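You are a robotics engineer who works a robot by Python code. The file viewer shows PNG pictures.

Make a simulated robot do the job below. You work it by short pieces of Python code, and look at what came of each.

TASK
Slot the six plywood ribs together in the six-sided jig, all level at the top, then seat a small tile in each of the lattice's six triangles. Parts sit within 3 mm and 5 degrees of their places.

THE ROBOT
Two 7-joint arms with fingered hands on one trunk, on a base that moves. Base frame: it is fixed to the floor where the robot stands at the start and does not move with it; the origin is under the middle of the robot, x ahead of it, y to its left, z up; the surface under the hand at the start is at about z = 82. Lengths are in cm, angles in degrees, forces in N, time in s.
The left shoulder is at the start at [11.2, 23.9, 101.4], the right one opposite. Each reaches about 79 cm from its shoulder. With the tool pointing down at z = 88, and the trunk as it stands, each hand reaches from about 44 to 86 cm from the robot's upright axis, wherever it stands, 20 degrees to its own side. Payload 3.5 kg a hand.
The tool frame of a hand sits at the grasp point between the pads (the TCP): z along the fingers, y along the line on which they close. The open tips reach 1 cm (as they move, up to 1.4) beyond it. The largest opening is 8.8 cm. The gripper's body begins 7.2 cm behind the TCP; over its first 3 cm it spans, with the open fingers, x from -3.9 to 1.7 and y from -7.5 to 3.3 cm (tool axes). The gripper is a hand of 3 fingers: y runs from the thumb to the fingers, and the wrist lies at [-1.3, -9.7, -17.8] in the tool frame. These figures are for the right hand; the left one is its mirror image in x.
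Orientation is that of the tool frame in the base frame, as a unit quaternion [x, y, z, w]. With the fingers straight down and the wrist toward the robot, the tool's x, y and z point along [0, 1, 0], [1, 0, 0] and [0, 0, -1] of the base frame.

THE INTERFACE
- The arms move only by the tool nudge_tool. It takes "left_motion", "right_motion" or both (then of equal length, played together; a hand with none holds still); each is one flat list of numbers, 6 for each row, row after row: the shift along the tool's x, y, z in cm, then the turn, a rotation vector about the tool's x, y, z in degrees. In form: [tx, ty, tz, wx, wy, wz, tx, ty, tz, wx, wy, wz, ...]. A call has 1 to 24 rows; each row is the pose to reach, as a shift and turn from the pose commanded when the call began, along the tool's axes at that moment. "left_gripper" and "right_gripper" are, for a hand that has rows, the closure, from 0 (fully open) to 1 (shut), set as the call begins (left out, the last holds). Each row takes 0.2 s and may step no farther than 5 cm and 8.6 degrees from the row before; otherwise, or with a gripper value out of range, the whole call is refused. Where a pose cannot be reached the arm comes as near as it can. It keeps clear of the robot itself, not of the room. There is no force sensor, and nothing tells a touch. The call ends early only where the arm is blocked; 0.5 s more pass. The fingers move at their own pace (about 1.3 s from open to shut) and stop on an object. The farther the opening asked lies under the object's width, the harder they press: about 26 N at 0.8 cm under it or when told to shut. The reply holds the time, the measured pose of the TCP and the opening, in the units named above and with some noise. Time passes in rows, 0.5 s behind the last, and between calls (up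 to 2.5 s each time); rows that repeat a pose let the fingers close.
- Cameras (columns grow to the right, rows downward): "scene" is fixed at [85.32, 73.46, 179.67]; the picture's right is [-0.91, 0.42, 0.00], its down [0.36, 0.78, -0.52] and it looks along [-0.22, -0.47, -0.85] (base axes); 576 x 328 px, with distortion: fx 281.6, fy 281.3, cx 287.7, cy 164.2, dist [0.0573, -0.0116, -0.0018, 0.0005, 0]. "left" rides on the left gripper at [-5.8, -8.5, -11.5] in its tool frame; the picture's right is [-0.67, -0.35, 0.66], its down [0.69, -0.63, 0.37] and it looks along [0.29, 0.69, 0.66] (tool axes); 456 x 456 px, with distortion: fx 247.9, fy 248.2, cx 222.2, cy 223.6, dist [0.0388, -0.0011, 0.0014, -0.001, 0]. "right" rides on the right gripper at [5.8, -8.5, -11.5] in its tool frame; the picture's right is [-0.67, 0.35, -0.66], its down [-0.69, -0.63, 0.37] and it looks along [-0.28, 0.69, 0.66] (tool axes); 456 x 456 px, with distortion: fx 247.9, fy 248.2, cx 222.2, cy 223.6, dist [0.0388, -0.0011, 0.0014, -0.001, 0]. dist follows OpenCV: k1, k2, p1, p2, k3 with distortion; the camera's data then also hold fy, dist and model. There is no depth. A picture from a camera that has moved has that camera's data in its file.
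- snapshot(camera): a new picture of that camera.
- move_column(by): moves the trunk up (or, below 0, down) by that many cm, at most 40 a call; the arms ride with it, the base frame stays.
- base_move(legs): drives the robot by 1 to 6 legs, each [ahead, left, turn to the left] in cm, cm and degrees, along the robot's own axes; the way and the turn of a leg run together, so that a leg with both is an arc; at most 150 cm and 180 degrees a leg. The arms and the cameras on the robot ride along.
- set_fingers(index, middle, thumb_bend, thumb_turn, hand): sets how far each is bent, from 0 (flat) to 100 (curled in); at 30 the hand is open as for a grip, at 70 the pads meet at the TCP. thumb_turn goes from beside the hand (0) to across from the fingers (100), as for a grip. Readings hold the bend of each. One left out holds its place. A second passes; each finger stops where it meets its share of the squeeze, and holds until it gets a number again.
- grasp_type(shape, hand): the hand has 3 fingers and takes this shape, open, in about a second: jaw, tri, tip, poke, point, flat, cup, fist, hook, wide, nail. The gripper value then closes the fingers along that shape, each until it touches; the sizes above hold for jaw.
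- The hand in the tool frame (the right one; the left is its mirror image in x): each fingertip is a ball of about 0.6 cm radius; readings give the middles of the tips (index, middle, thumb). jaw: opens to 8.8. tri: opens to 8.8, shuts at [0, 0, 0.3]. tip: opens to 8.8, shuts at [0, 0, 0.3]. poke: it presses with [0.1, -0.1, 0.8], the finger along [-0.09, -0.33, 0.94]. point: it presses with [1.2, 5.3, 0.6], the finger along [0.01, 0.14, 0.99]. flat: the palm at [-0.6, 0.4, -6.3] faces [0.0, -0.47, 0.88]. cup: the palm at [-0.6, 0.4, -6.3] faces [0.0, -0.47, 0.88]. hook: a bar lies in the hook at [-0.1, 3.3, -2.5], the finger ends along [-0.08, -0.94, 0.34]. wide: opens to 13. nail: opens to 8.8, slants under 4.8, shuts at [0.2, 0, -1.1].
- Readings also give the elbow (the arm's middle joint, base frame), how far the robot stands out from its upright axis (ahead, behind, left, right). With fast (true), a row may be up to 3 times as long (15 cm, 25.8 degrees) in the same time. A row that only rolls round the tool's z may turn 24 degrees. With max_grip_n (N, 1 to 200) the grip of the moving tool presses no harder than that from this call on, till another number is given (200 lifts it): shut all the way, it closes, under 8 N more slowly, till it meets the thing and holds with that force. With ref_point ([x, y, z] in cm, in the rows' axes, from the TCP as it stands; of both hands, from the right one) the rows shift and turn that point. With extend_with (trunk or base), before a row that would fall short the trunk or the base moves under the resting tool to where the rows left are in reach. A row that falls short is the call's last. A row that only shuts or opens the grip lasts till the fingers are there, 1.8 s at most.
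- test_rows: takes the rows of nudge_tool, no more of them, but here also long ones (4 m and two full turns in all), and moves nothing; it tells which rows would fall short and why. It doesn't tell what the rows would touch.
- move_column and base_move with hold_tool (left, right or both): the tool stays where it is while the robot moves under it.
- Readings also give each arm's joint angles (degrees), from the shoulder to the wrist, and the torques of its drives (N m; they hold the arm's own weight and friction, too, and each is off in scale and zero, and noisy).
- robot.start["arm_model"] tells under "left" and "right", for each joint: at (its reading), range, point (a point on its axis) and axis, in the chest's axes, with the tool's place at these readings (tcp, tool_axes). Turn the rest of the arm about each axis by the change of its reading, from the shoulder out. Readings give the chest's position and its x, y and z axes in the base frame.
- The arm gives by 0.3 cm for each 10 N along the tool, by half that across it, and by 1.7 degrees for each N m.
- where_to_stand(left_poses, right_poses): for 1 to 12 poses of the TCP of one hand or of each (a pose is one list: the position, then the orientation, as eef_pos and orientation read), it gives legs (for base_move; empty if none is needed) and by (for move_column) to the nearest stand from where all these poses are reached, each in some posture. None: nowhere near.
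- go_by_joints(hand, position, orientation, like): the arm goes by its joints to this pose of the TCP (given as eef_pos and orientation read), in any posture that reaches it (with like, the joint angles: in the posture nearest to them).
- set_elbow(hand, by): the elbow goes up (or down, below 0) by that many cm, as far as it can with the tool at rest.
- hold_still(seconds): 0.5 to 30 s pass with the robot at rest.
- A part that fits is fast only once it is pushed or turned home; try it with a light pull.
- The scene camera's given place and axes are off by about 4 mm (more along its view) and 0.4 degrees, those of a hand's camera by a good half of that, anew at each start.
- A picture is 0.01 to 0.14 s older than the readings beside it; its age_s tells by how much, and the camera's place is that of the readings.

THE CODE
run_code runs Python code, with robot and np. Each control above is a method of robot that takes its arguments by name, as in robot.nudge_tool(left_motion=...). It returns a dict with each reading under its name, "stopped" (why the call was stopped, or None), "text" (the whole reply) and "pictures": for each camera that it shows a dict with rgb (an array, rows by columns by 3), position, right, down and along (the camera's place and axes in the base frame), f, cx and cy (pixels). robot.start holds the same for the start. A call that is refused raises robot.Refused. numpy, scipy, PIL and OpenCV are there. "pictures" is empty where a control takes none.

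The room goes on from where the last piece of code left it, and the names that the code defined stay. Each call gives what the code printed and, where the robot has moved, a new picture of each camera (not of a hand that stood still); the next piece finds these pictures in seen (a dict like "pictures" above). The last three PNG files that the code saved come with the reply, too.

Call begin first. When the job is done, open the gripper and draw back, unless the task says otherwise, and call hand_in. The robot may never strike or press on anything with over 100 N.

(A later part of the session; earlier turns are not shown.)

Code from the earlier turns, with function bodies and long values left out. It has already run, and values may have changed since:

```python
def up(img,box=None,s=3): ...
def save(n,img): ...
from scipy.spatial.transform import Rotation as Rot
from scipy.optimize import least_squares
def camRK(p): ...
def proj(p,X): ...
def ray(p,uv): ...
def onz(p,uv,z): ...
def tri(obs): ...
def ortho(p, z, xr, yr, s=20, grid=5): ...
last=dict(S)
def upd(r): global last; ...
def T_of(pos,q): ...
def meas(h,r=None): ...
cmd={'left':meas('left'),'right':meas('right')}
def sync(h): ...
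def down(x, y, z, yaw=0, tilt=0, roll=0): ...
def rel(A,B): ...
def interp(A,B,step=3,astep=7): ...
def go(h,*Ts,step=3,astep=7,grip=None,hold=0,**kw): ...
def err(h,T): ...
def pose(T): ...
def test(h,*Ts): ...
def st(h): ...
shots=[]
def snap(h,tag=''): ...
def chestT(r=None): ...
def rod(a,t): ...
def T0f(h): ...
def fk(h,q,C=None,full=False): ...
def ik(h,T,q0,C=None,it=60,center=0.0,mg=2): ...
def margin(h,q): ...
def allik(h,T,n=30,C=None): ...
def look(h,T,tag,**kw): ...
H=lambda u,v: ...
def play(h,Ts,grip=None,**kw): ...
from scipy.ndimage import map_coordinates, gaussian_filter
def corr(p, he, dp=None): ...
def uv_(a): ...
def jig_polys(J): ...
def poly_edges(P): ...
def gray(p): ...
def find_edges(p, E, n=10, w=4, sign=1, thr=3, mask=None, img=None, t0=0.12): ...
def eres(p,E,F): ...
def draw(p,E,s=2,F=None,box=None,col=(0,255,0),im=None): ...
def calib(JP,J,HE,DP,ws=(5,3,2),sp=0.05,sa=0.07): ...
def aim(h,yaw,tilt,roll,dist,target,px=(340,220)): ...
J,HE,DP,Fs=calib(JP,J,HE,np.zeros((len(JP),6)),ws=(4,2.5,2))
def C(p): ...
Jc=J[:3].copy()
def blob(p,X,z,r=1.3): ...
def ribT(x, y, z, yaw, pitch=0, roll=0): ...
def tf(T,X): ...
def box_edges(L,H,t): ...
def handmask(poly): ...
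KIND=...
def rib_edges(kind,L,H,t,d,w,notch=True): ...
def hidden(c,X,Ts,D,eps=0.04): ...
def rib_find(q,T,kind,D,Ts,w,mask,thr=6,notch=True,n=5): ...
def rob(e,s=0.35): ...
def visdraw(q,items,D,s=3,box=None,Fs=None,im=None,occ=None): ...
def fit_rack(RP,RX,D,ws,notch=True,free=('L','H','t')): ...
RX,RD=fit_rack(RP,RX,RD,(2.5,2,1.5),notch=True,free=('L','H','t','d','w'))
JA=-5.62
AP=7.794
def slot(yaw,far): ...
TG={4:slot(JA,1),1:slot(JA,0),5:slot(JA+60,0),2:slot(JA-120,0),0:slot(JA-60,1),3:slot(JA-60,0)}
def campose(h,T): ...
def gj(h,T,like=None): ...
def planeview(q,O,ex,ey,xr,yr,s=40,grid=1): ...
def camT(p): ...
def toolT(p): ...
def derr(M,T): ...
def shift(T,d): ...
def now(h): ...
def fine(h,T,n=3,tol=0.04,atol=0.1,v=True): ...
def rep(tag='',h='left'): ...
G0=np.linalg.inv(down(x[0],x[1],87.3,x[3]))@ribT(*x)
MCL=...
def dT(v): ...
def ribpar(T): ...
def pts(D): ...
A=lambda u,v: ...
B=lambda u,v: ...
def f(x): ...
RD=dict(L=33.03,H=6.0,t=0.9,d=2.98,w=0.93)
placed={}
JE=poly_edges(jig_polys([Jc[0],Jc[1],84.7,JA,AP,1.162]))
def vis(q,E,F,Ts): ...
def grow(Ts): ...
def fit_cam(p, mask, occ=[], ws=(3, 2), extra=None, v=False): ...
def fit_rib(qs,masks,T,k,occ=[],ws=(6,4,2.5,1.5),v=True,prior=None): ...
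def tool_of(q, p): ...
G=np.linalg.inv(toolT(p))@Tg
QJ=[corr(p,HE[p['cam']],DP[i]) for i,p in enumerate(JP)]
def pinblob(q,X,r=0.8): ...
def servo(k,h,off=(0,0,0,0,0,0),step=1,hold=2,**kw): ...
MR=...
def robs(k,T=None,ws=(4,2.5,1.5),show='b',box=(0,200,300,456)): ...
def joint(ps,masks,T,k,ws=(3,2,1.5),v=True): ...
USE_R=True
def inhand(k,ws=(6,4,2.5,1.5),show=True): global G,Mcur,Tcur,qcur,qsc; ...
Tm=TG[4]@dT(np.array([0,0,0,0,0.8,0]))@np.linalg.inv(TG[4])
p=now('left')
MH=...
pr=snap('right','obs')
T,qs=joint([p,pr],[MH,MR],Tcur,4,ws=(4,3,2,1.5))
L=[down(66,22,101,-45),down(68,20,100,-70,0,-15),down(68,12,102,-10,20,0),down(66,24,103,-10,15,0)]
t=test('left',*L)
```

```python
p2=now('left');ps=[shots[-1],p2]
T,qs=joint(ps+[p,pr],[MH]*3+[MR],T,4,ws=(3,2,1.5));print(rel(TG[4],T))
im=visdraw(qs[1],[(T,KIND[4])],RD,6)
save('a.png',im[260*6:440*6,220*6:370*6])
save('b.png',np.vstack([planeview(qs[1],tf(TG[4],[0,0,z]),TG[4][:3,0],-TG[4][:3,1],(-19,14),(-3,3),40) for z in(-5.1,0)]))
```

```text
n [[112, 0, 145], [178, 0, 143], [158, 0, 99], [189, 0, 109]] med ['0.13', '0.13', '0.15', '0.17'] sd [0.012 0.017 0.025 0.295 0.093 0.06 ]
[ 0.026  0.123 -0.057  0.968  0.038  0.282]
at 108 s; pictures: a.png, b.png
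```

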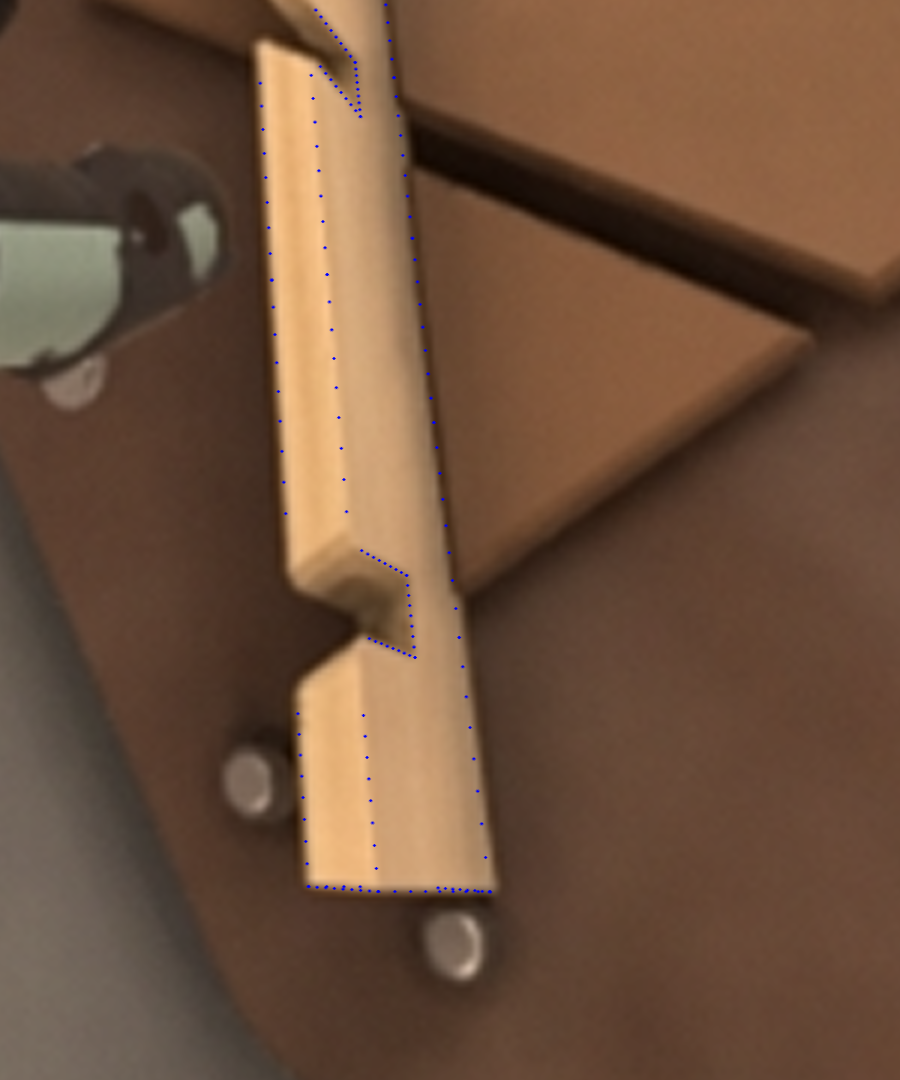

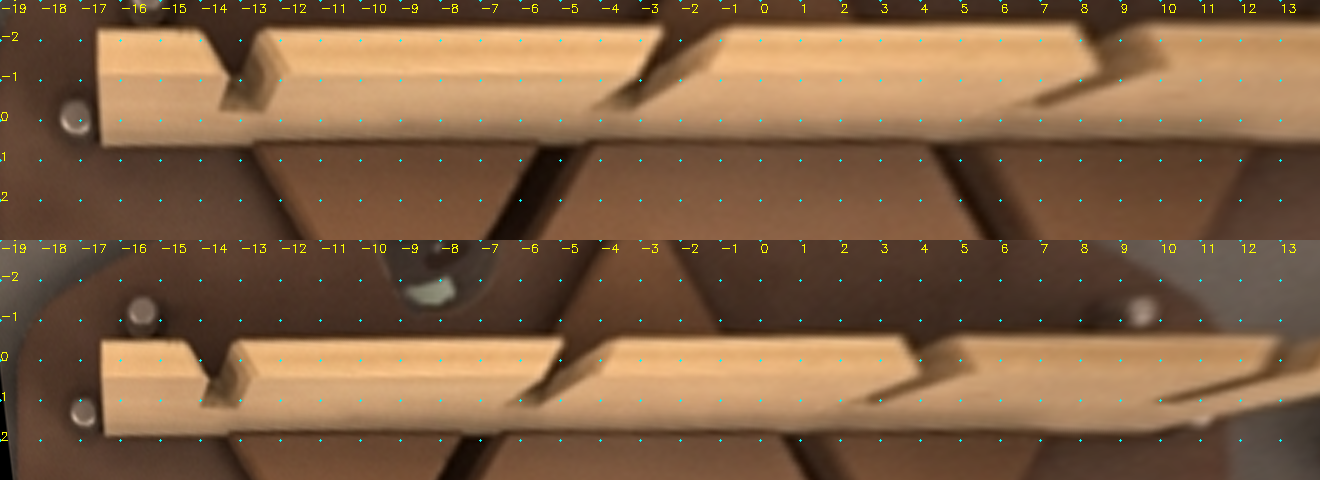

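```python
T4=TG[4]@dT(np.array([0.02,0.13,-0.07,0,0,0.28]));placed[4]=T4
ZF=83.73
for k in TG: TG[k][2,3]=ZF+6
RACK={i:ribT(*RX[i][:2],88.75,RX[i][3]) for i in range(6) if i!=4}
def hover(k,via=[],z=92):
    x=RX[k]
    L=via+[down(x[0],x[1],z+4,x[3]),down(x[0],x[1],z,x[3])]
    t=test('left',*L)
    if 'every row' not in t: print(t);raise RuntimeError('reach')
    go('left',*L,grip=0.72,hold=2);st('left');p=now('left');gray(p)
    T=fit_rib([C(p)],[MH],RACK[k],k,occ=[TT for j,TT in RACK.items() if j!=k],ws=(3,2,1.5))
    print('rack',ribpar(RACK[k]),'tool',derr(toolT(p),cmd['left']))
    save('a.png',visdraw(C(p),[(T,KIND[k])],RD,2,occ=list(RACK.values())))
def pick(k,dy=0.0,N=10,depth=1.45):
    global G,G0
    x=RX[k];c=np.r_[x[:2],0]+uv_(x[3])*(0.1+dy)
    go('left',down(c[0],c[1],90,x[3]),step=1)
    go('left',down(c[0],c[1],88.75-depth,x[3]),step=0.7,hold=1);rep('down')
    go('left',cmd['left'],grip=1.0,hold=5,max_grip_n=N);p=rep('closed');print(last['left_fingertips'])
    G0=np.linalg.inv(down(x[0],x[1],88.75-depth,x[3]))@RACK[k];G=G0.copy()
    go('left',shift(cmd['left'],[0,0,1.0]),step=0.5)
    go('left',shift(cmd['left'],[0,0,7.0]),step=1.5,hold=1);p=rep('lifted');print(last['left_fingertips']);gray(p)
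    del RACK[k]
    T=fit_rib([C(p)],[MCL],toolT(p)@G,k,ws=(8,6,4,2.5,1.5));G=np.linalg.inv(toolT(p))@T;print('in hand',rel(G0,G))
    save('a.png',visdraw(C(p),[(T,KIND[k])],RD,2))
hover(1,[down(63,28,100,-30)])
```

```text
left t 112.2 pos [67.56 49.49 91.8 ] yaw -6.00 z [-0.007  0.002 -1.   ] err [-0.252 -0.029 -0.2    0.101  0.401 -0.459] w 2.49 q [70.0, 63.8, -4.6, 58.3, 91.1, -100.2, 18.4]
  rib [67.667 49.595 88.786 -5.6   -0.083  0.342] n 141 med 0.17
rack [67.812 49.519 88.75  -5.541  0.     0.   ] tool [-0.324  0.    -0.14  -0.014  0.295 -0.391]
at 112 s; pictures: scene, left, a.png
```

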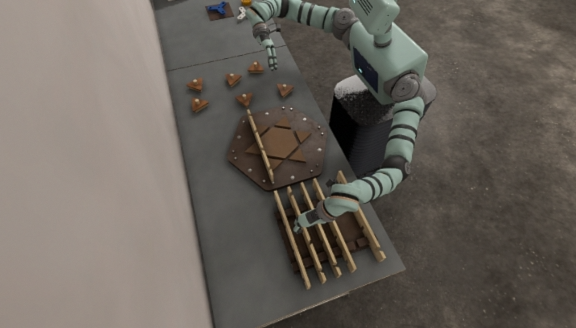

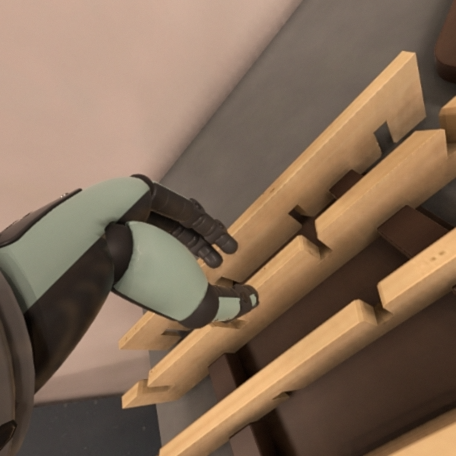

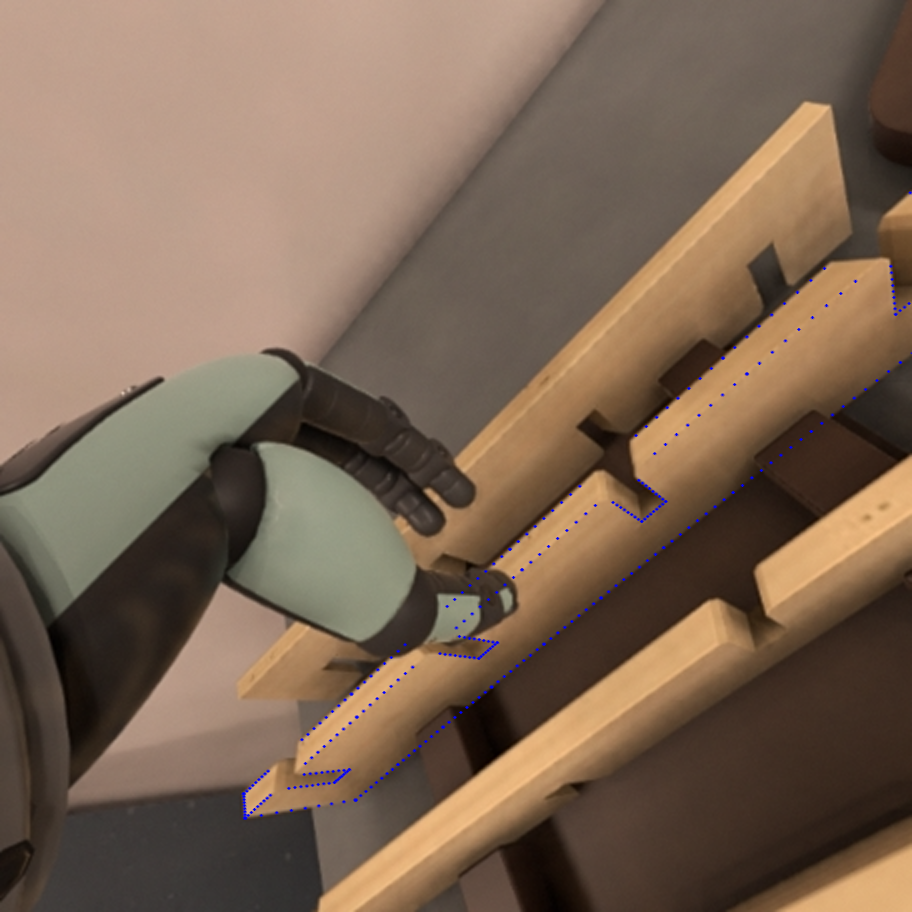

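```python
cmd['left']=shift(cmd['left'],[-0.22,-0.02,-0.15,0.05,0.33,-0.4])
RX[1,0]=67.75;RACK[1][0,3]=67.75
pick(1)
```

```text
down cam [-0.002  0.038 -0.014 -0.328 -0.1    0.056] | eef [ 0.03   0.061 -0.07 ] w 2.49 tq [12.54, 11.18, 4.67, 3.71, 0.18, 0.32, 0.09]
closed cam [-0.011  0.019  0.006 -0.324 -0.103  0.054] | eef [ 0.03   0.031 -0.05 ] w 0.49 tq [12.59, 11.59, 4.84, 3.79, 0.08, 0.29, 0.04]
[[-0.46, 0.67, 0.32], [1.02, 0.73, 0.29], [0.0, -0.9, 0.25]]
lifted cam [ 0.001  0.053 -0.095 -0.317 -0.024  0.075] | eef [ 0.01   0.151 -0.1  ] w 0.38 tq [13.32, 10.9, 4.62, 4.34, 0.17, 0.44, 0.11]
[[-0.44, 0.63, 0.37], [1.02, 0.73, 0.29], [0.04, -0.98, 0.26]]
  rib [67.916 49.586 96.701 -5.361  1.386 -1.552] n 151 med 0.14
in hand [-0.022  0.064  0.046 -1.608  1.697  0.128]
at 119 s; pictures: scene, left, a.png
```

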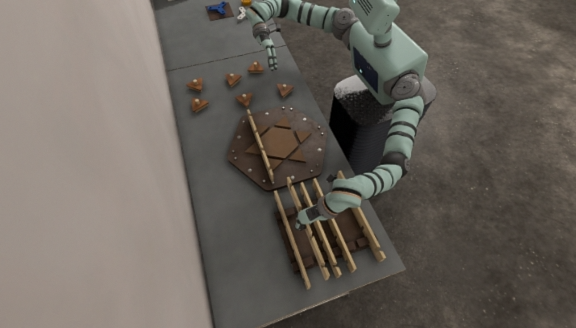

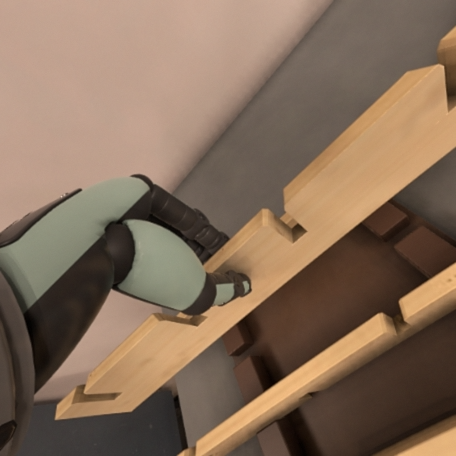

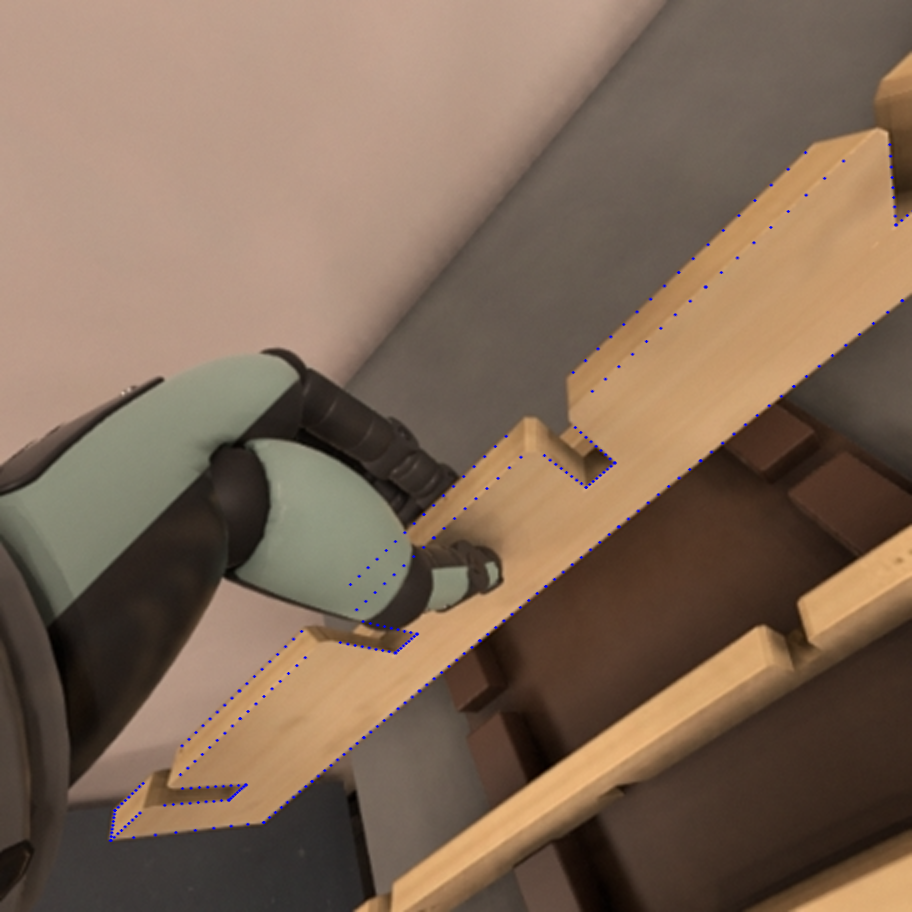

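```python
L=[down(60,40,97,JA),down(52.63,11.75,96,JA),down(52.63,11.75,92,JA)]
t=test('left',*L);print(t[:200]);assert 'every row' in t
go('left',*L,step=2,hold=2);st('left');inhand(1,ws=(9,6,4,2.5,1.5),show=False)
servo(1,2.0,(0,0.06,0,0,0,0.15));
```

```text
every row is in reach
left fingertips at the last pose, as now bent (base frame): [[53.4, 11.2, 91.6], [53.7, 12.6, 91.7], [51.8, 11.8, 91.8]]
left t 125.0 pos [52.84 11.68 92.08] yaw -5.27 z [ 0.006 -0.    -1.   ] err [ 0.21  -0.07   0.08  -0.016 -0.324  0.352] w 0.44 q [84.3, 55.7, -41.7, 123.7, 101.9, -125.3, 112.8]
  n [[71, 69, 54], [112, 85, 76]] med ['0.45', '0.53'] sd [0.024 0.034 0.044 0.31  0.139 0.101]
  in hand [-0.044  0.381  0.122 -6.992  3.623  0.109] tool err [ 0.243 -0.12   0.14   0.077 -0.139  0.158] w 0.44
  RIB vs slot [ 0.048  0.632  3.984 -6.866  3.704  0.277]  bottom xy [-0.337 -0.086] tq [13.02, 4.73, 6.8, 0.72]
  n [[64, 65, 61], [112, 87, 71]] med ['0.51', '0.68'] sd [0.025 0.032 0.04  0.295 0.148 0.096]
  in hand [-0.108  0.321  0.096 -6.429  2.368  0.489] tool err [ 0.173 -0.095 -0.024  0.009 -0.486  0.383] w 0.49
  RIB vs slot [-0.069 -0.06   1.764  0.917 -1.29   0.673]  bottom xy [0.065 0.036] tq [11.57, 4.78, 6.77, 1.17]
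at 127 s; pictures: scene, left, a.png, b.png
```

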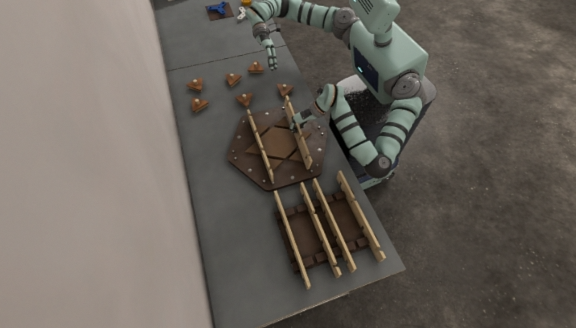

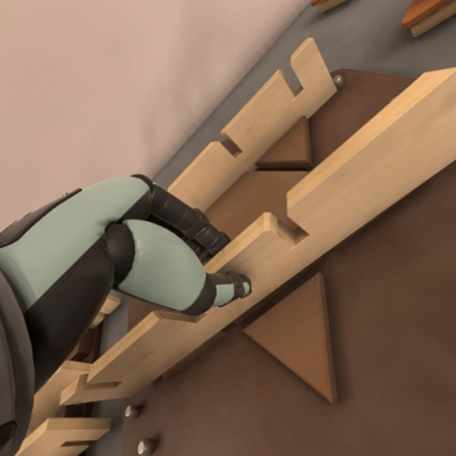

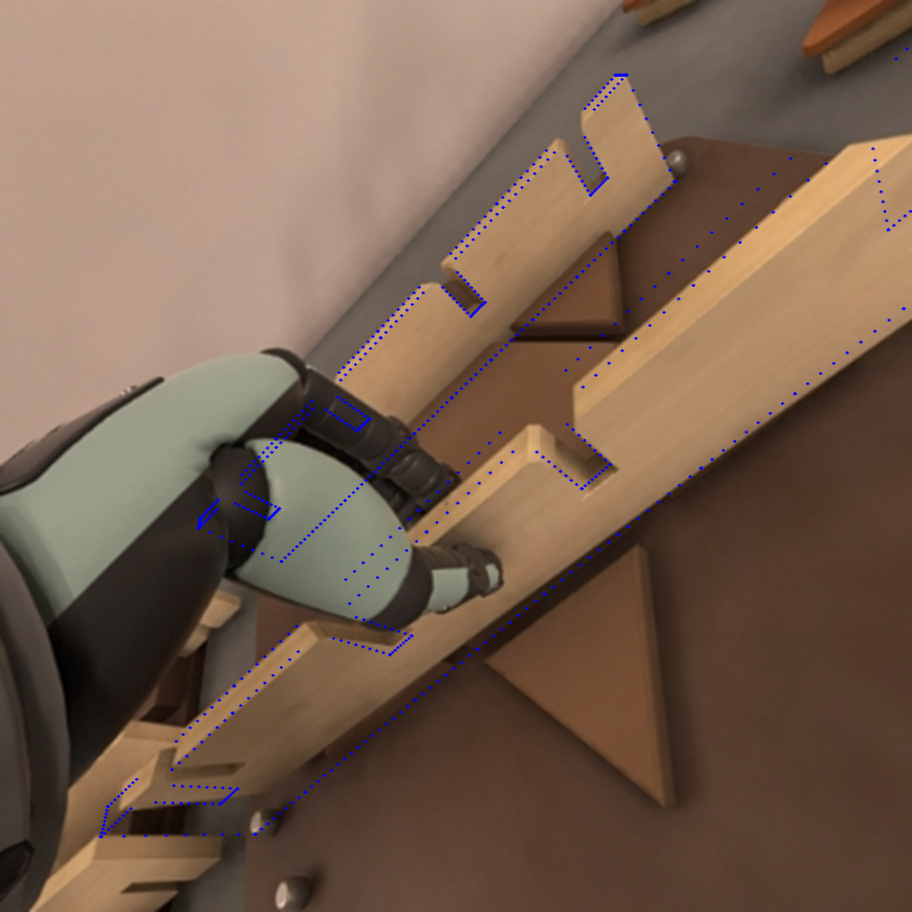

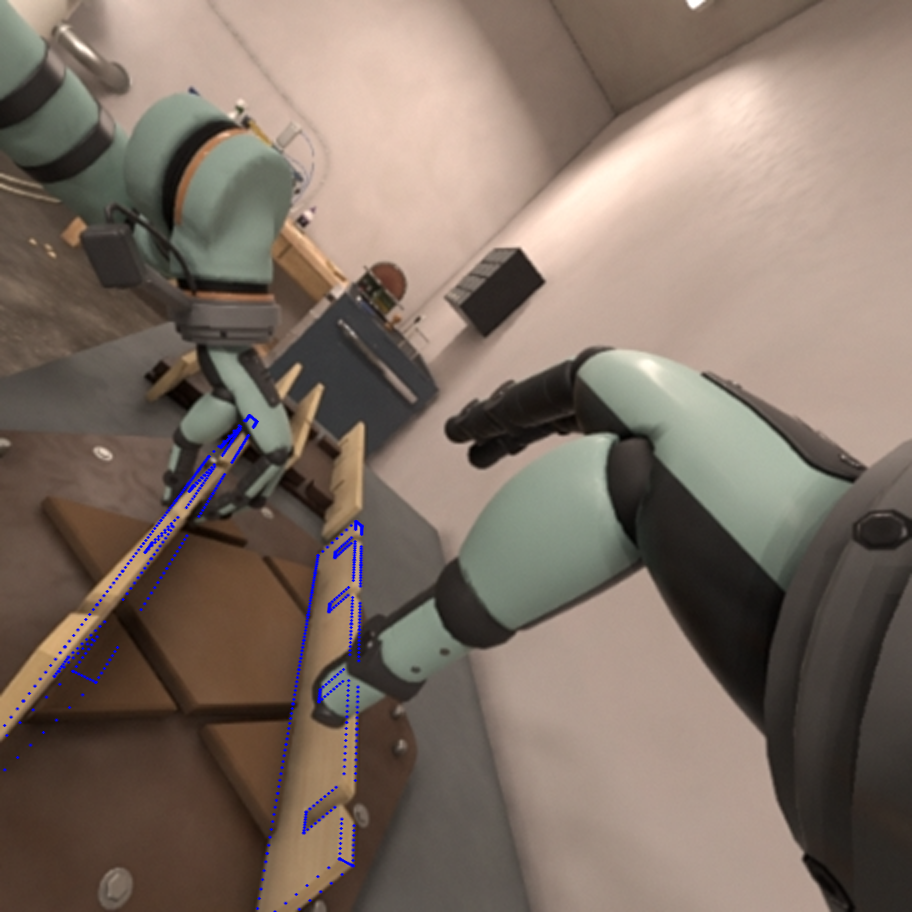

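```python
from scipy.ndimage import sobel
def gradimg(p):
    if 'gx' not in p:
        im=p['rgb'].astype(float);g=im[...,0]*.6+im[...,1]*.5-im[...,2]*.3
        p['gx']={s:(gaussian_filter(g,s,order=(0,1))*s,gaussian_filter(g,s,order=(1,0))*s) for s in(1.,2.5)}
    return p['gx']
def coarse(p,q,T,k,mask,rng_=(12,10,12),top=6):
    E=rib_edges(KIND[k],**RD);X=(E[:,None,0]+(E[:,None,1]-E[:,None,0])*np.array([.25,.75])[None,:,None]).reshape(-1,3)
    D=np.repeat(E[:,1]-E[:,0],2,0);D/=np.linalg.norm(D,axis=1,keepdims=True)
    keep=~hidden(q['position'],tf(T,X),[T],RD);X=X[keep];D=D[keep]
    gx,gy=gradimg(p)[2.5];piv=np.array([0,0,-1.7])
    grid=np.array([(r,pp,y) for r in np.arange(-rng_[0],rng_[0]+.1,2) for pp in np.arange(-rng_[1],rng_[1]+.1,1) for y in np.arange(-rng_[2],rng_[2]+.1,0.75)])
    Rs=Rot.from_rotvec(grid,degrees=True).as_matrix()
    Y=np.einsum('nij,mj->nmi',Rs,X-piv)+piv;Dd=np.einsum('nij,mj->nmi',Rs,D)
    u=proj(q,tf(T,Y));tg=proj(q,tf(T,Y+0.05*Dd))-u;tg/=np.linalg.norm(tg,axis=-1,keepdims=True)+1e-9
    ui=np.round(u).astype(int);ok=(ui>=0).all(-1)&(ui<456).all(-1);ui=np.clip(ui,0,455);ok&=~mask[ui[...,1],ui[...,0]]
    s=np.minimum(np.abs(gx[ui[...,1],ui[...,0]]*tg[...,1]-gy[ui[...,1],ui[...,0]]*tg[...,0]),15)*ok
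    sc=s.sum(1);out=[]
    for i in np.argsort(-sc)[:400]:
        if all(np.abs((grid[i]-g)/[2,1,1]).max()>2.1 for g in out): out.append(grid[i])
        if len(out)>=top:break
    res=[]
    for g in out:
        Dm=dT(np.r_[0,0,0,g]);Dm[:3,3]=piv-Dm[:3,:3]@piv;res.append(T@Dm)
    return res
def quality(q,T,k,mask):
    F=rib_find(q,T,KIND[k],RD,[T]+list(placed.values()),1.5,mask,thr=4)
    return int((np.abs(eres(q,tf(T,rib_edges(KIND[k],**RD)),F))<0.4).sum()) if len(F) else 0
def track(p,T,k,need=95):
    q=C(p);occ=list(placed.values())
    T1=fit_rib([q],[MCL],T,k,ws=(6,4,2.5,1.5),v=False,occ=occ);best=(quality(q,T1,k,MCL),T1)
    if best[0]<need+15:
        for T2 in coarse(p,q,toolT(p)@G0,k,MCL):
            T2=fit_rib([q],[MCL],T2,k,ws=(5,3,2,1.5),v=False,occ=occ);c=(quality(q,T2,k,MCL),T2)
            if c[0]>best[0]:best=c
    return best
GOOD=False
def inhand(k,show=True,need=85):
    global G,Tcur,qcur,Mcur,qsc,GOOD
    p=now('left');gray(p);ql,T=track(p,toolT(p)@G,k)
    ps=[p];ms=[MCL]
    if USE_R: ps.append(snap('right','obs'));shots.pop();ms.append(MR)
    T,qsc=joint(ps,ms,T,k);qcur=qsc[0];GOOD=ql>=need
    Mcur=tool_of(qcur,p);G=np.linalg.inv(Mcur)@T;Tcur=T
    print('  q',ql,'in hand',rel(G0,G),'tool err',derr(Mcur,cmd['left']),'w',last['left_width'],last['left_fingertips'])
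    d=rel(TG[k],T);print('  RIB vs slot',d,' bottom xy',tf(np.linalg.inv(TG[k])@T,[0,0,-6])[:2],'tq',last['left_joint torques'][:4])
    if show or not GOOD:
        for n,q in zip('ab',qsc): save(n+'.png',visdraw(q,[(T,KIND[k])]+[(TT,KIND[j]) for j,TT in placed.items()],RD,2))
    return T
def servo(k,h,off=(0,0,0,0,0,0),step=1,hold=2,show=True,**kw):
    assert GOOD
    Td=TG[k]@dT(np.array(off,float)+[0,0,h,0,0,0])
    go('left',Td@np.linalg.inv(Tcur)@cmd['left'],step=step,astep=2,hold=hold,**kw)
    return inhand(k,show)
inhand(1);
```

```text
n [[65, 65, 138], [125, 87, 167]] med ['0.09', '0.30'] sd [0.022 0.019 0.029 0.116 0.079 0.055]
  q 130 in hand [-0.05  -0.065  0.083  0.544  0.925 -3.299] tool err [ 0.152 -0.111 -0.01   0.035 -0.468  0.431] w 0.49 [[-0.38, 0.57, 0.28], [1.01, 0.8, 0.24], [-0.04, -1.02, 0.29]]
  RIB vs slot [ 0.011 -0.46   1.72   7.988 -2.451 -2.934]  bottom xy [0.288 0.367] tq [11.57, 4.78, 6.77, 1.17]
at 127 s; pictures: a.png, b.png
```

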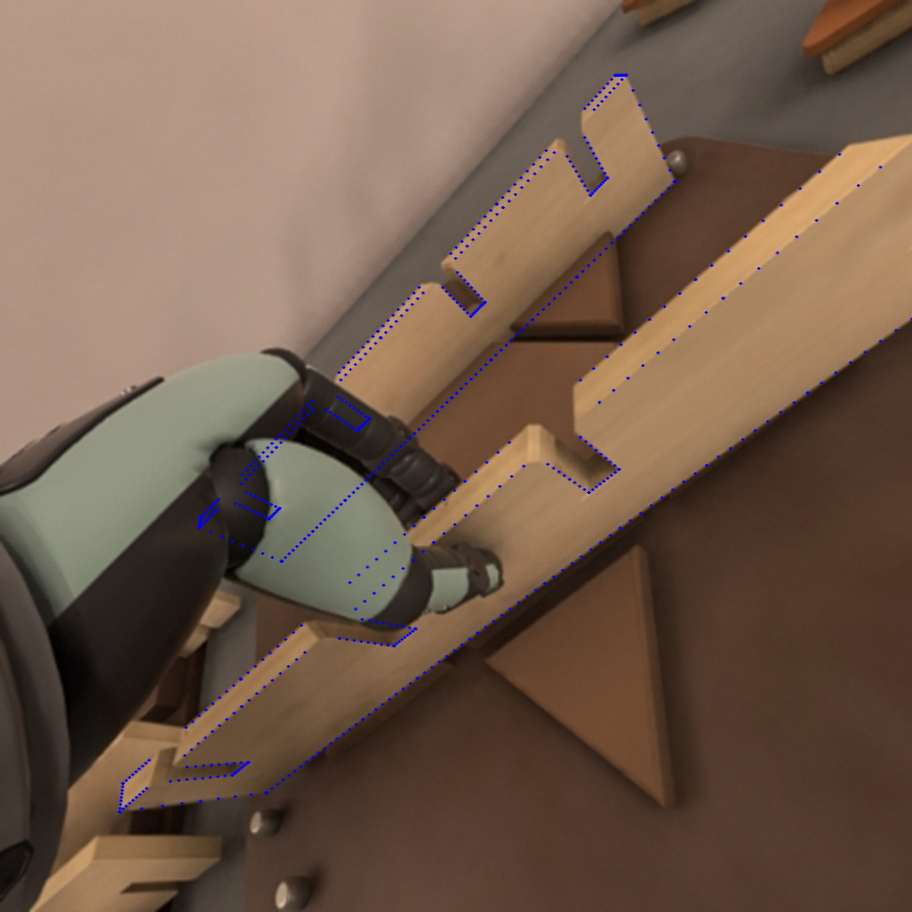

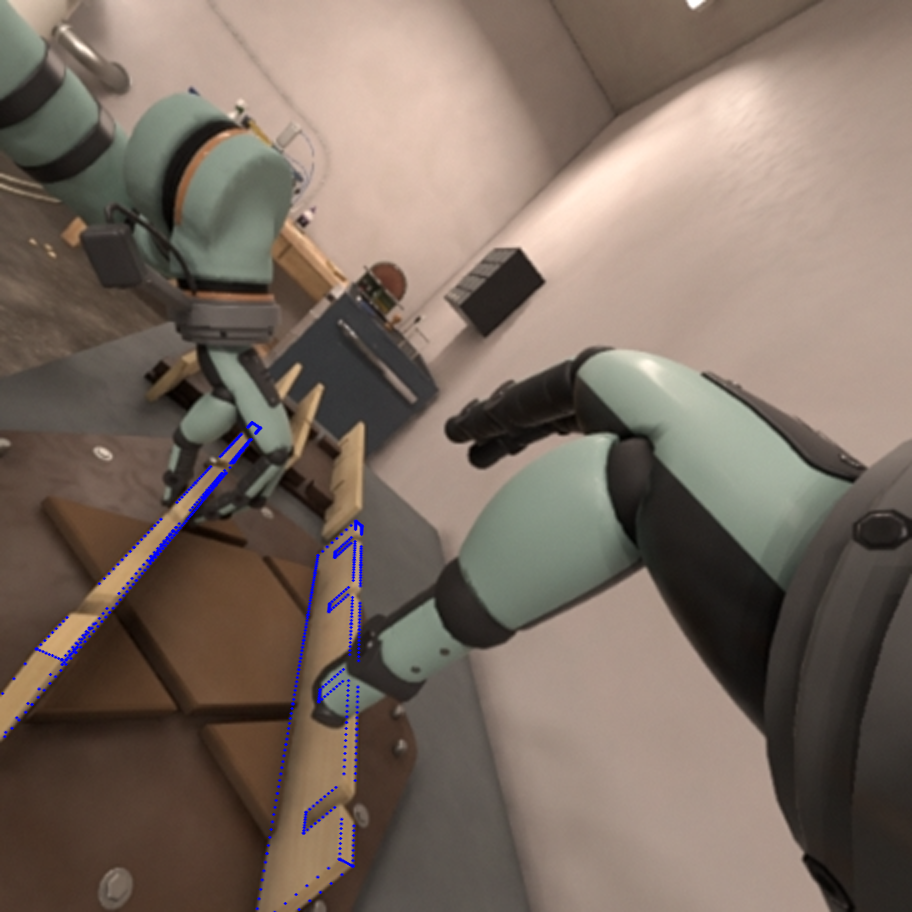

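```python
servo(1,2.0,(0,0.06,0,0,0,0.15),show=False)
servo(1,1.3,(0,0.06,0,0,0,0.15),step=0.5,show=False);
```

```text
n [[65, 66, 134], [124, 82, 145]] med ['0.12', '0.24'] sd [0.022 0.02  0.031 0.13  0.08  0.057]
  q 127 in hand [-0.052 -0.029  0.044  0.684 -0.546 -3.708] tool err [ 0.182 -0.111  0.05   0.082 -0.264  0.296] w 0.47 [[-0.58, 0.57, 0.32], [0.89, 0.83, 0.29], [-0.04, -1.02, 0.29]]
  RIB vs slot [ 0.001  0.13   2.048 -0.032 -1.525 -0.345]  bottom xy [0.161 0.126] tq [12.64, 5.47, 6.94, 0.82]
  n [[70, 59, 133], [124, 82, 143]] med ['0.11', '0.21'] sd [0.021 0.02  0.031 0.13  0.083 0.057]
  q 126 in hand [-0.044 -0.017  0.028  0.665 -0.321 -3.571] tool err [ 0.329 -0.118 -0.01   0.042 -0.146  0.255] w 0.47 [[-0.58, 0.57, 0.32], [0.89, 0.83, 0.29], [-0.04, -1.02, 0.29]]
  RIB vs slot [-0.001  0.221  1.226 -0.146  0.172  0.251]  bottom xy [-0.019  0.206] tq [12.63, 5.45, 6.84, 0.71]
at 129 s; pictures: scene, left
```

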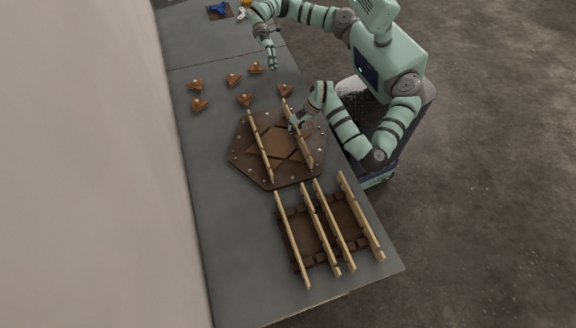

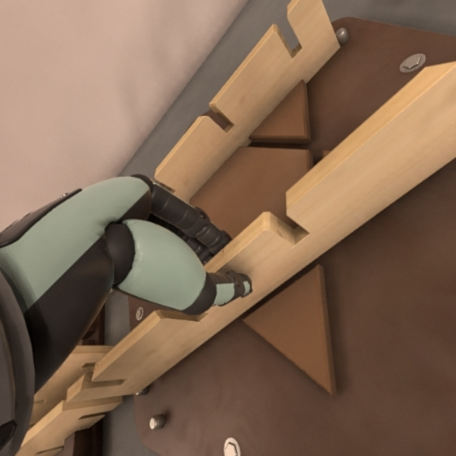

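```python
servo(1,1.15,(-0.05,0.03,0,0,0,0.1),step=0.5,show=False);
```

```text
n [[54, 59, 135], [118, 84, 145]] med ['0.09', '0.26'] sd [0.021 0.022 0.032 0.125 0.082 0.057]
  q 133 in hand [-0.04  -0.041  0.051  0.795 -0.301 -3.66 ] tool err [ 0.289 -0.129 -0.021  0.142 -0.377  0.497] w 0.47 [[-0.58, 0.57, 0.32], [0.89, 0.83, 0.29], [-0.04, -1.02, 0.29]]
  RIB vs slot [-0.027 -0.038  1.161  0.351  0.148  0.252]  bottom xy [-0.043 -0.001] tq [13.22, 4.54, 6.78, 0.72]
at 130 s; pictures: scene
```

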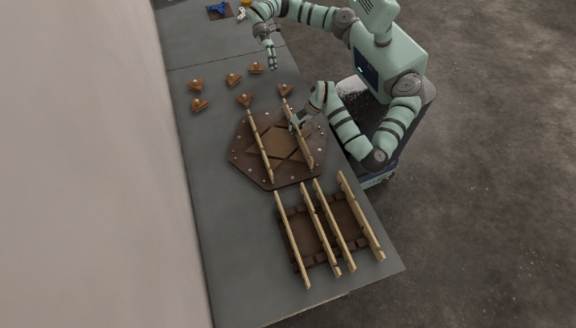

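```python
def dz(k,d,step=0.2,show=False,xy=(0,0)):
    go('left',shift(cmd['left'],TG[k][:3,:3]@np.array([xy[0],xy[1],d])),step=step,hold=1);return inhand(k,show)
dz(1,-0.6);
```

```text
n [[60, 58, 95], [119, 84, 112]] med ['0.11', '0.33'] sd [0.021 0.021 0.034 0.304 0.088 0.062]
  q 124 in hand [-0.032 -0.096  0.064  2.479 -0.112 -3.906] tool err [ 0.306 -0.142  0.026  0.138 -0.47   0.43 ] w 0.48 [[-0.58, 0.57, 0.32], [0.89, 0.83, 0.29], [-0.04, -1.02, 0.29]]
  RIB vs slot [-0.003 -0.076  0.62   2.118  0.397 -0.068]  bottom xy [-0.044  0.145] tq [12.64, 4.76, 6.75, 1.18]
at 131 s; pictures: scene, left
```

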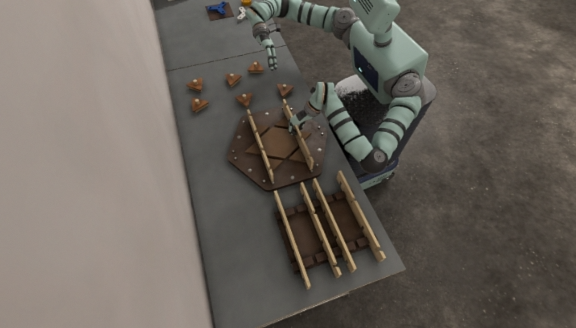

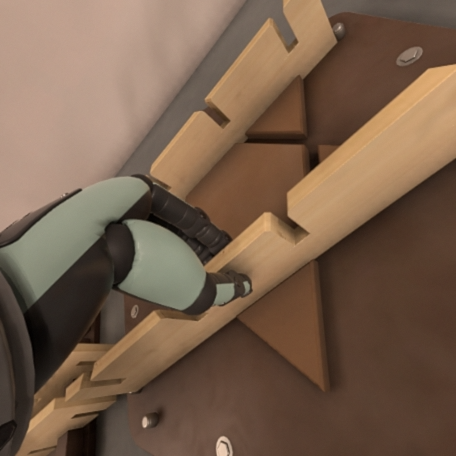

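```python
dz(1,-0.35);dz(1,-0.33,show=True);
```

```text
n [[61, 57, 97], [118, 83, 100]] med ['0.11', '0.25'] sd [0.021 0.02  0.033 0.321 0.089 0.062]
  q 125 in hand [-0.022 -0.134  0.066  3.501  0.228 -3.904] tool err [ 0.271 -0.136 -0.042  0.133 -0.35   0.442] w 0.47 [[-0.58, 0.57, 0.32], [0.89, 0.83, 0.29], [-0.04, -1.02, 0.29]]
  RIB vs slot [ 0.006 -0.146  0.206  3.009  0.754 -0.061]  bottom xy [-0.073  0.17 ] tq [12.72, 4.49, 6.58, 0.68]
  n [[64, 58, 96], [118, 85, 100]] med ['0.12', '0.29'] sd [0.022 0.021 0.034 0.346 0.094 0.064]
  q 118 in hand [-0.07  -0.134  0.095  3.781 -0.503 -3.917] tool err [ 0.255 -0.122  0.035  0.094 -0.503  0.462] w 0.48 [[-0.58, 0.57, 0.32], [0.89, 0.83, 0.29], [-0.04, -1.02, 0.29]]
  RIB vs slot [-0.054 -0.17  -0.018  3.469  0.01  -0.051]  bottom xy [-0.055  0.193] tq [12.26, 3.93, 5.74, 1.04]
at 132 s; pictures: scene, left, a.png, b.png
```

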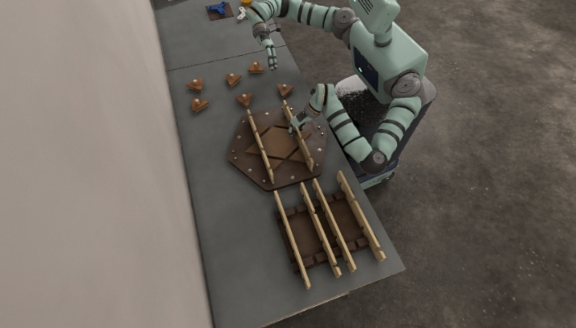

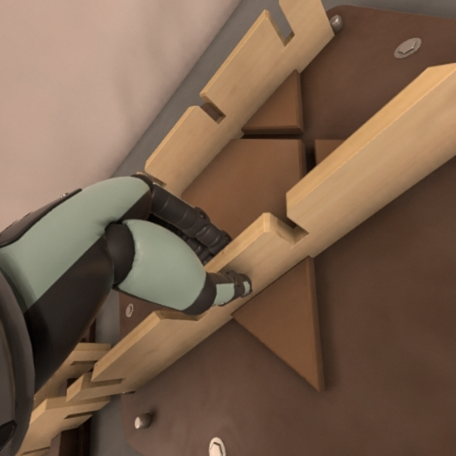

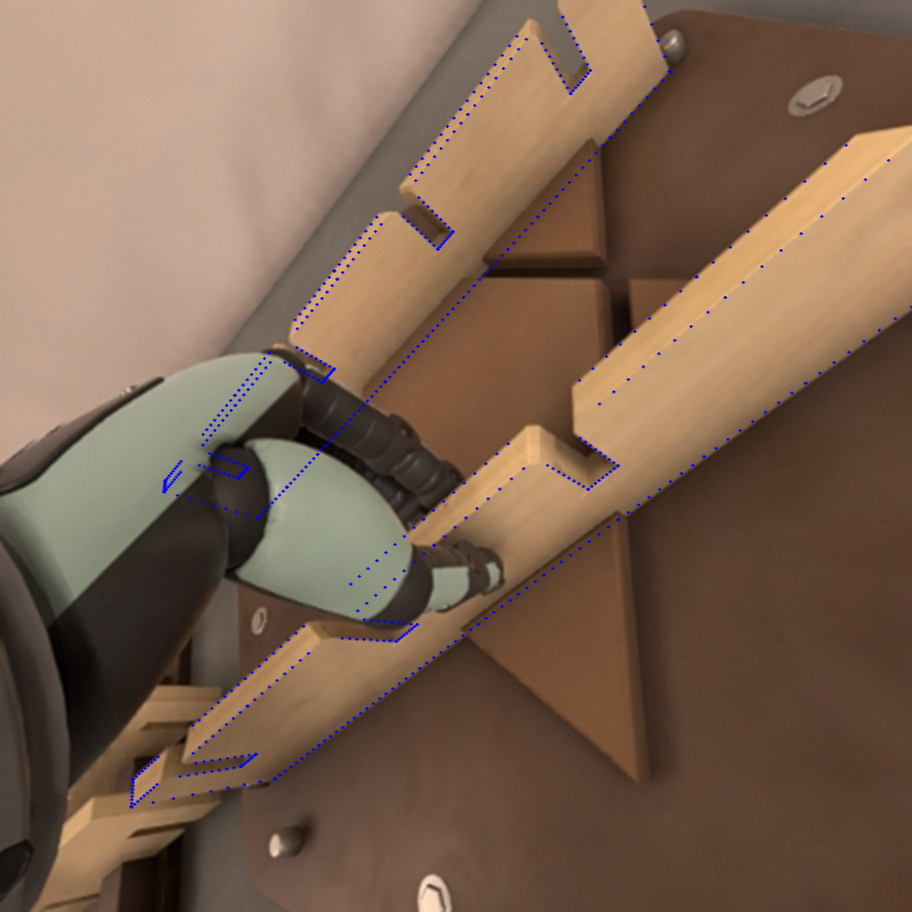

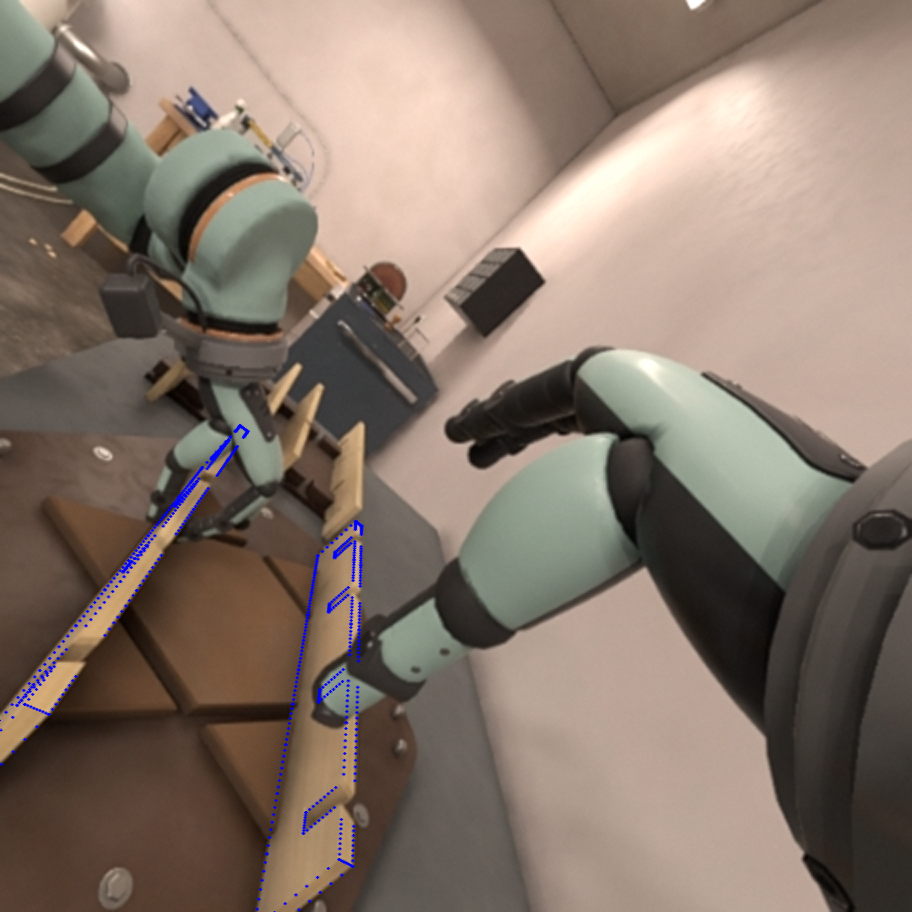

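```python
obs0=[p for p in shots if p['tag']=='obs'][0]
sv=placed;placed={}
qo=fit_cam(obs0,MR,v=True);placed=sv
ims=[]
for k in(1,4):
  row=[]
  for q in [qo,QJ[5],QJ[4],QJ[8],QJ[2]]:
    c=tf(np.linalg.inv(TG[k]),q['position']);print(k,c)
    im=planeview(q,np.r_[TG[k][:2,3],84.7],TG[k][:3,0],-TG[k][:3,1],(2,6),(-2,2),70,0.5)
    row.append(np.clip(im.astype(float)*1.7,0,255).astype(np.uint8))
  ims.append(np.hstack(row))
save('a.png',np.vstack(ims))
```

```text
cam n 241 0 dp [ 0.109 -0.03  -0.06  -0.1   -0.023 -0.055]
1 [33.16  -3.467 20.738]
1 [-14.245   4.1    20.67 ]
1 [-14.646  -2.041  24.504]
1 [ 3.096  0.242 31.871]
1 [ 2.838 -9.783 21.376]
4 [ 33.16  -19.055  20.738]
4 [-14.245 -11.488  20.67 ]
4 [-14.646 -17.629  24.504]
4 [  3.096 -15.346  31.871]
4 [  2.838 -25.371  21.376]
at 132 s; pictures: a.png
```

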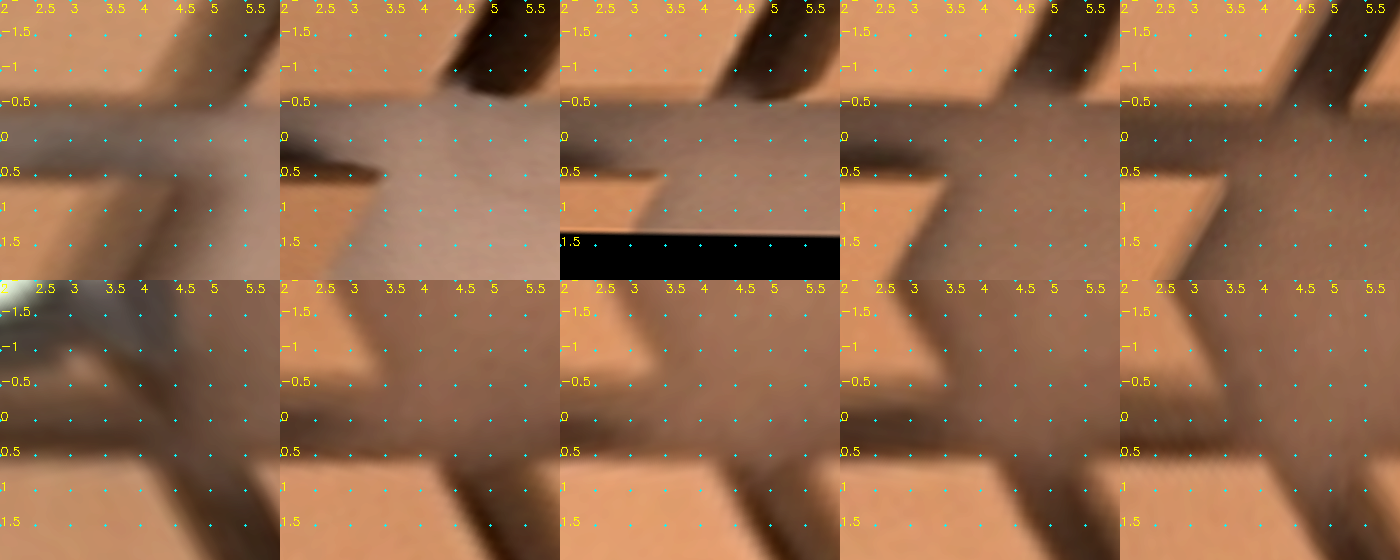

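```python
from matplotlib.path import Path as MPath
```

```text
Traceback (most recent call last):
  File "code51", line 2, in <module>
    from matplotlib.path import Path as MPath
ModuleNotFoundError: No module named 'matplotlib'
at 132 s; pictures: none, as the robot has not moved
```

```python
PL=[np.array(pl)[:,:2] for pl in jig_polys([Jc[0],Jc[1],84.7,JA,AP,0.3])]
def inpl(Y):
    o=np.zeros(len(Y),bool)
    for pl in PL:
        ins=np.ones(len(Y),bool)
        for i in range(len(pl)):
            a,b=pl[i],pl[(i+1)%len(pl)];ins&=(b[0]-a[0])*(Y[:,1]-a[1])-(b[1]-a[1])*(Y[:,0]-a[0])>0
        o|=ins
    return o
def plate_hid(c,X):
    s=(84.7-X[:,2])/(c[2]-X[:,2]);Y=X+(c-X)*np.clip(s,0,1)[:,None]
    return (X[:,2]<84.95)&(inpl(Y)|inpl(X))
def fX(E,F): i=F[:,0].astype(int);return E[i,0]+(E[i,1]-E[i,0])*F[:,1:2]
def joint(ps,masks,T,k,ws=(3,2,1.5),v=True,dims=()):
    global RDfit
    Ts=[TT for j,TT in placed.items() if j!=k];D=dict(RD)
    oth=[tf(TT,rib_edges(KIND[j],**RD)) for j,TT in placed.items() if j!=k]
    Er=np.concatenate(oth) if oth else np.zeros((0,2,3))
    big={**RD,'t':RD['t']+0.7,'H':RD['H']+0.5,'L':RD['L']+0.4}
    dps=np.zeros((len(ps),6))
    for p in ps: gray(p)
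    for w in ws:
        FF=[];E0=rib_edges(KIND[k],**D)
        for p,m,dp in zip(ps,masks,dps):
            q=corr(p,HE[p['cam']],dp);c=q['position']
            F=find_edges(q,JE,n=12,w=w,mask=m,thr=4)
            if len(F): F=F[~hidden(c,fX(JE,F),[shift(TT,[0,0,.25]) for TT in Ts+[T]],big)]
            F2=vis(q,Er,find_edges(q,Er,n=4,w=w,sign=0,thr=6,mask=m,t0=0.18),Ts+[T]) if oth else np.zeros((0,7))
            F3=rib_find(q,T,KIND[k],D,Ts+[T],w,m,thr=4)
            if len(F3): F3=F3[~plate_hid(c,fX(tf(T,E0),F3))]
            if len(F2): F2=F2[~plate_hid(c,fX(Er,F2))]
            FF.append((F,F2,F3))
        n=6+6*len(ps)
        def f(x):
            E=tf(T@dT(x),rib_edges(KIND[k],**{**D,**dict(zip(dims,x[n:]))}) if dims else E0);r=[x[:6]/np.array([1,1,1,5,5,5])]
            for j,(p,(F,F2,F3)) in enumerate(zip(ps,FF)):
                dp=x[6+6*j:12+6*j];q=corr(p,HE[p['cam']],dp);r.append(dp/0.08)
                for EE,FX in((JE,F),(Er,F2),(E,F3)):
                    if len(FX): r.append(0.5*rob(eres(q,EE,FX)))
            return np.concatenate(r)
        o=least_squares(f,np.r_[np.zeros(6),dps.ravel(),[D[a] for a in dims]],max_nfev=25);T=T@dT(o.x);dps=o.x[6:n].reshape(-1,6);D={**D,**dict(zip(dims,o.x[n:]))}
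    qs=[corr(p,HE[p['cam']],dp) for p,dp in zip(ps,dps)];RDfit=D
    if v:
        sd=np.sqrt(np.diag(np.linalg.pinv(o.jac.T@o.jac)))[:6];E0=rib_edges(KIND[k],**D)
        print('  n',[[len(a) for a in F] for F in FF],'med',['%.2f'%np.median(np.abs(eres(q,tf(T,E0),F[2]))) for q,F in zip(qs,FF) if len(F[2])],'sd',sd,{a:round(D[a],3) for a in dims})
    return T,qs
p=now('left');pr=snap('right','obs')
for ps,ms in(([p],[MCL]),([pr],[MR]),([p,pr],[MCL,MR])):
    T,qs=joint(ps,ms,Tcur,1);print(rel(TG[1],T),tf(np.linalg.inv(TG[1])@T,[0,0,-6]))
T,qs=joint([p,pr],[MCL,MR],Tcur,1,dims=('t','H','d','w'));print(rel(TG[1],T),tf(np.linalg.inv(TG[1])@T,[0,0,-6]))
save('a.png',visdraw(qs[1],[(T,KIND[1])],RD,6,(0,200,150,390)))
save('b.png',visdraw(qs[0],[(T,KIND[1])],RD,4,(200,50,456,400)))
```

```text
n [[65, 62, 126]] med ['0.10'] sd [0.022 0.044 0.06  0.216 0.193 0.125] {}
[-0.049 -0.214  0.048  3.052 -0.268 -0.234] [-0.02   0.105 -5.944]
  n [[117, 92, 144]] med ['0.24'] sd [0.393 0.032 0.293 0.285 0.568 0.08 ] {}
[ 1.236 -0.302  0.371  7.3   -3.876 -0.334] [ 1.643  0.459 -5.567]
  n [[65, 62, 126], [116, 92, 119]] med ['0.10', '0.33'] sd [0.021 0.02  0.033 0.136 0.087 0.057] {}
[-0.049 -0.167 -0.016  2.78  -0.014 -0.079] [-0.048  0.124 -6.009]
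  n [[75, 62, 121], [118, 92, 110]] med ['0.10', '0.23'] sd [0.022 0.024 0.045 0.286 0.145 0.066] {'t': np.float64(0.882), 'H': np.float64(6.926), 'd': np.float64(3.284), 'w': np.float64(0.962)}
[-0.087 -0.23   0.089  6.345 -0.12  -0.134] [-0.073  0.433 -5.874]
at 132 s; pictures: a.png, b.png
```

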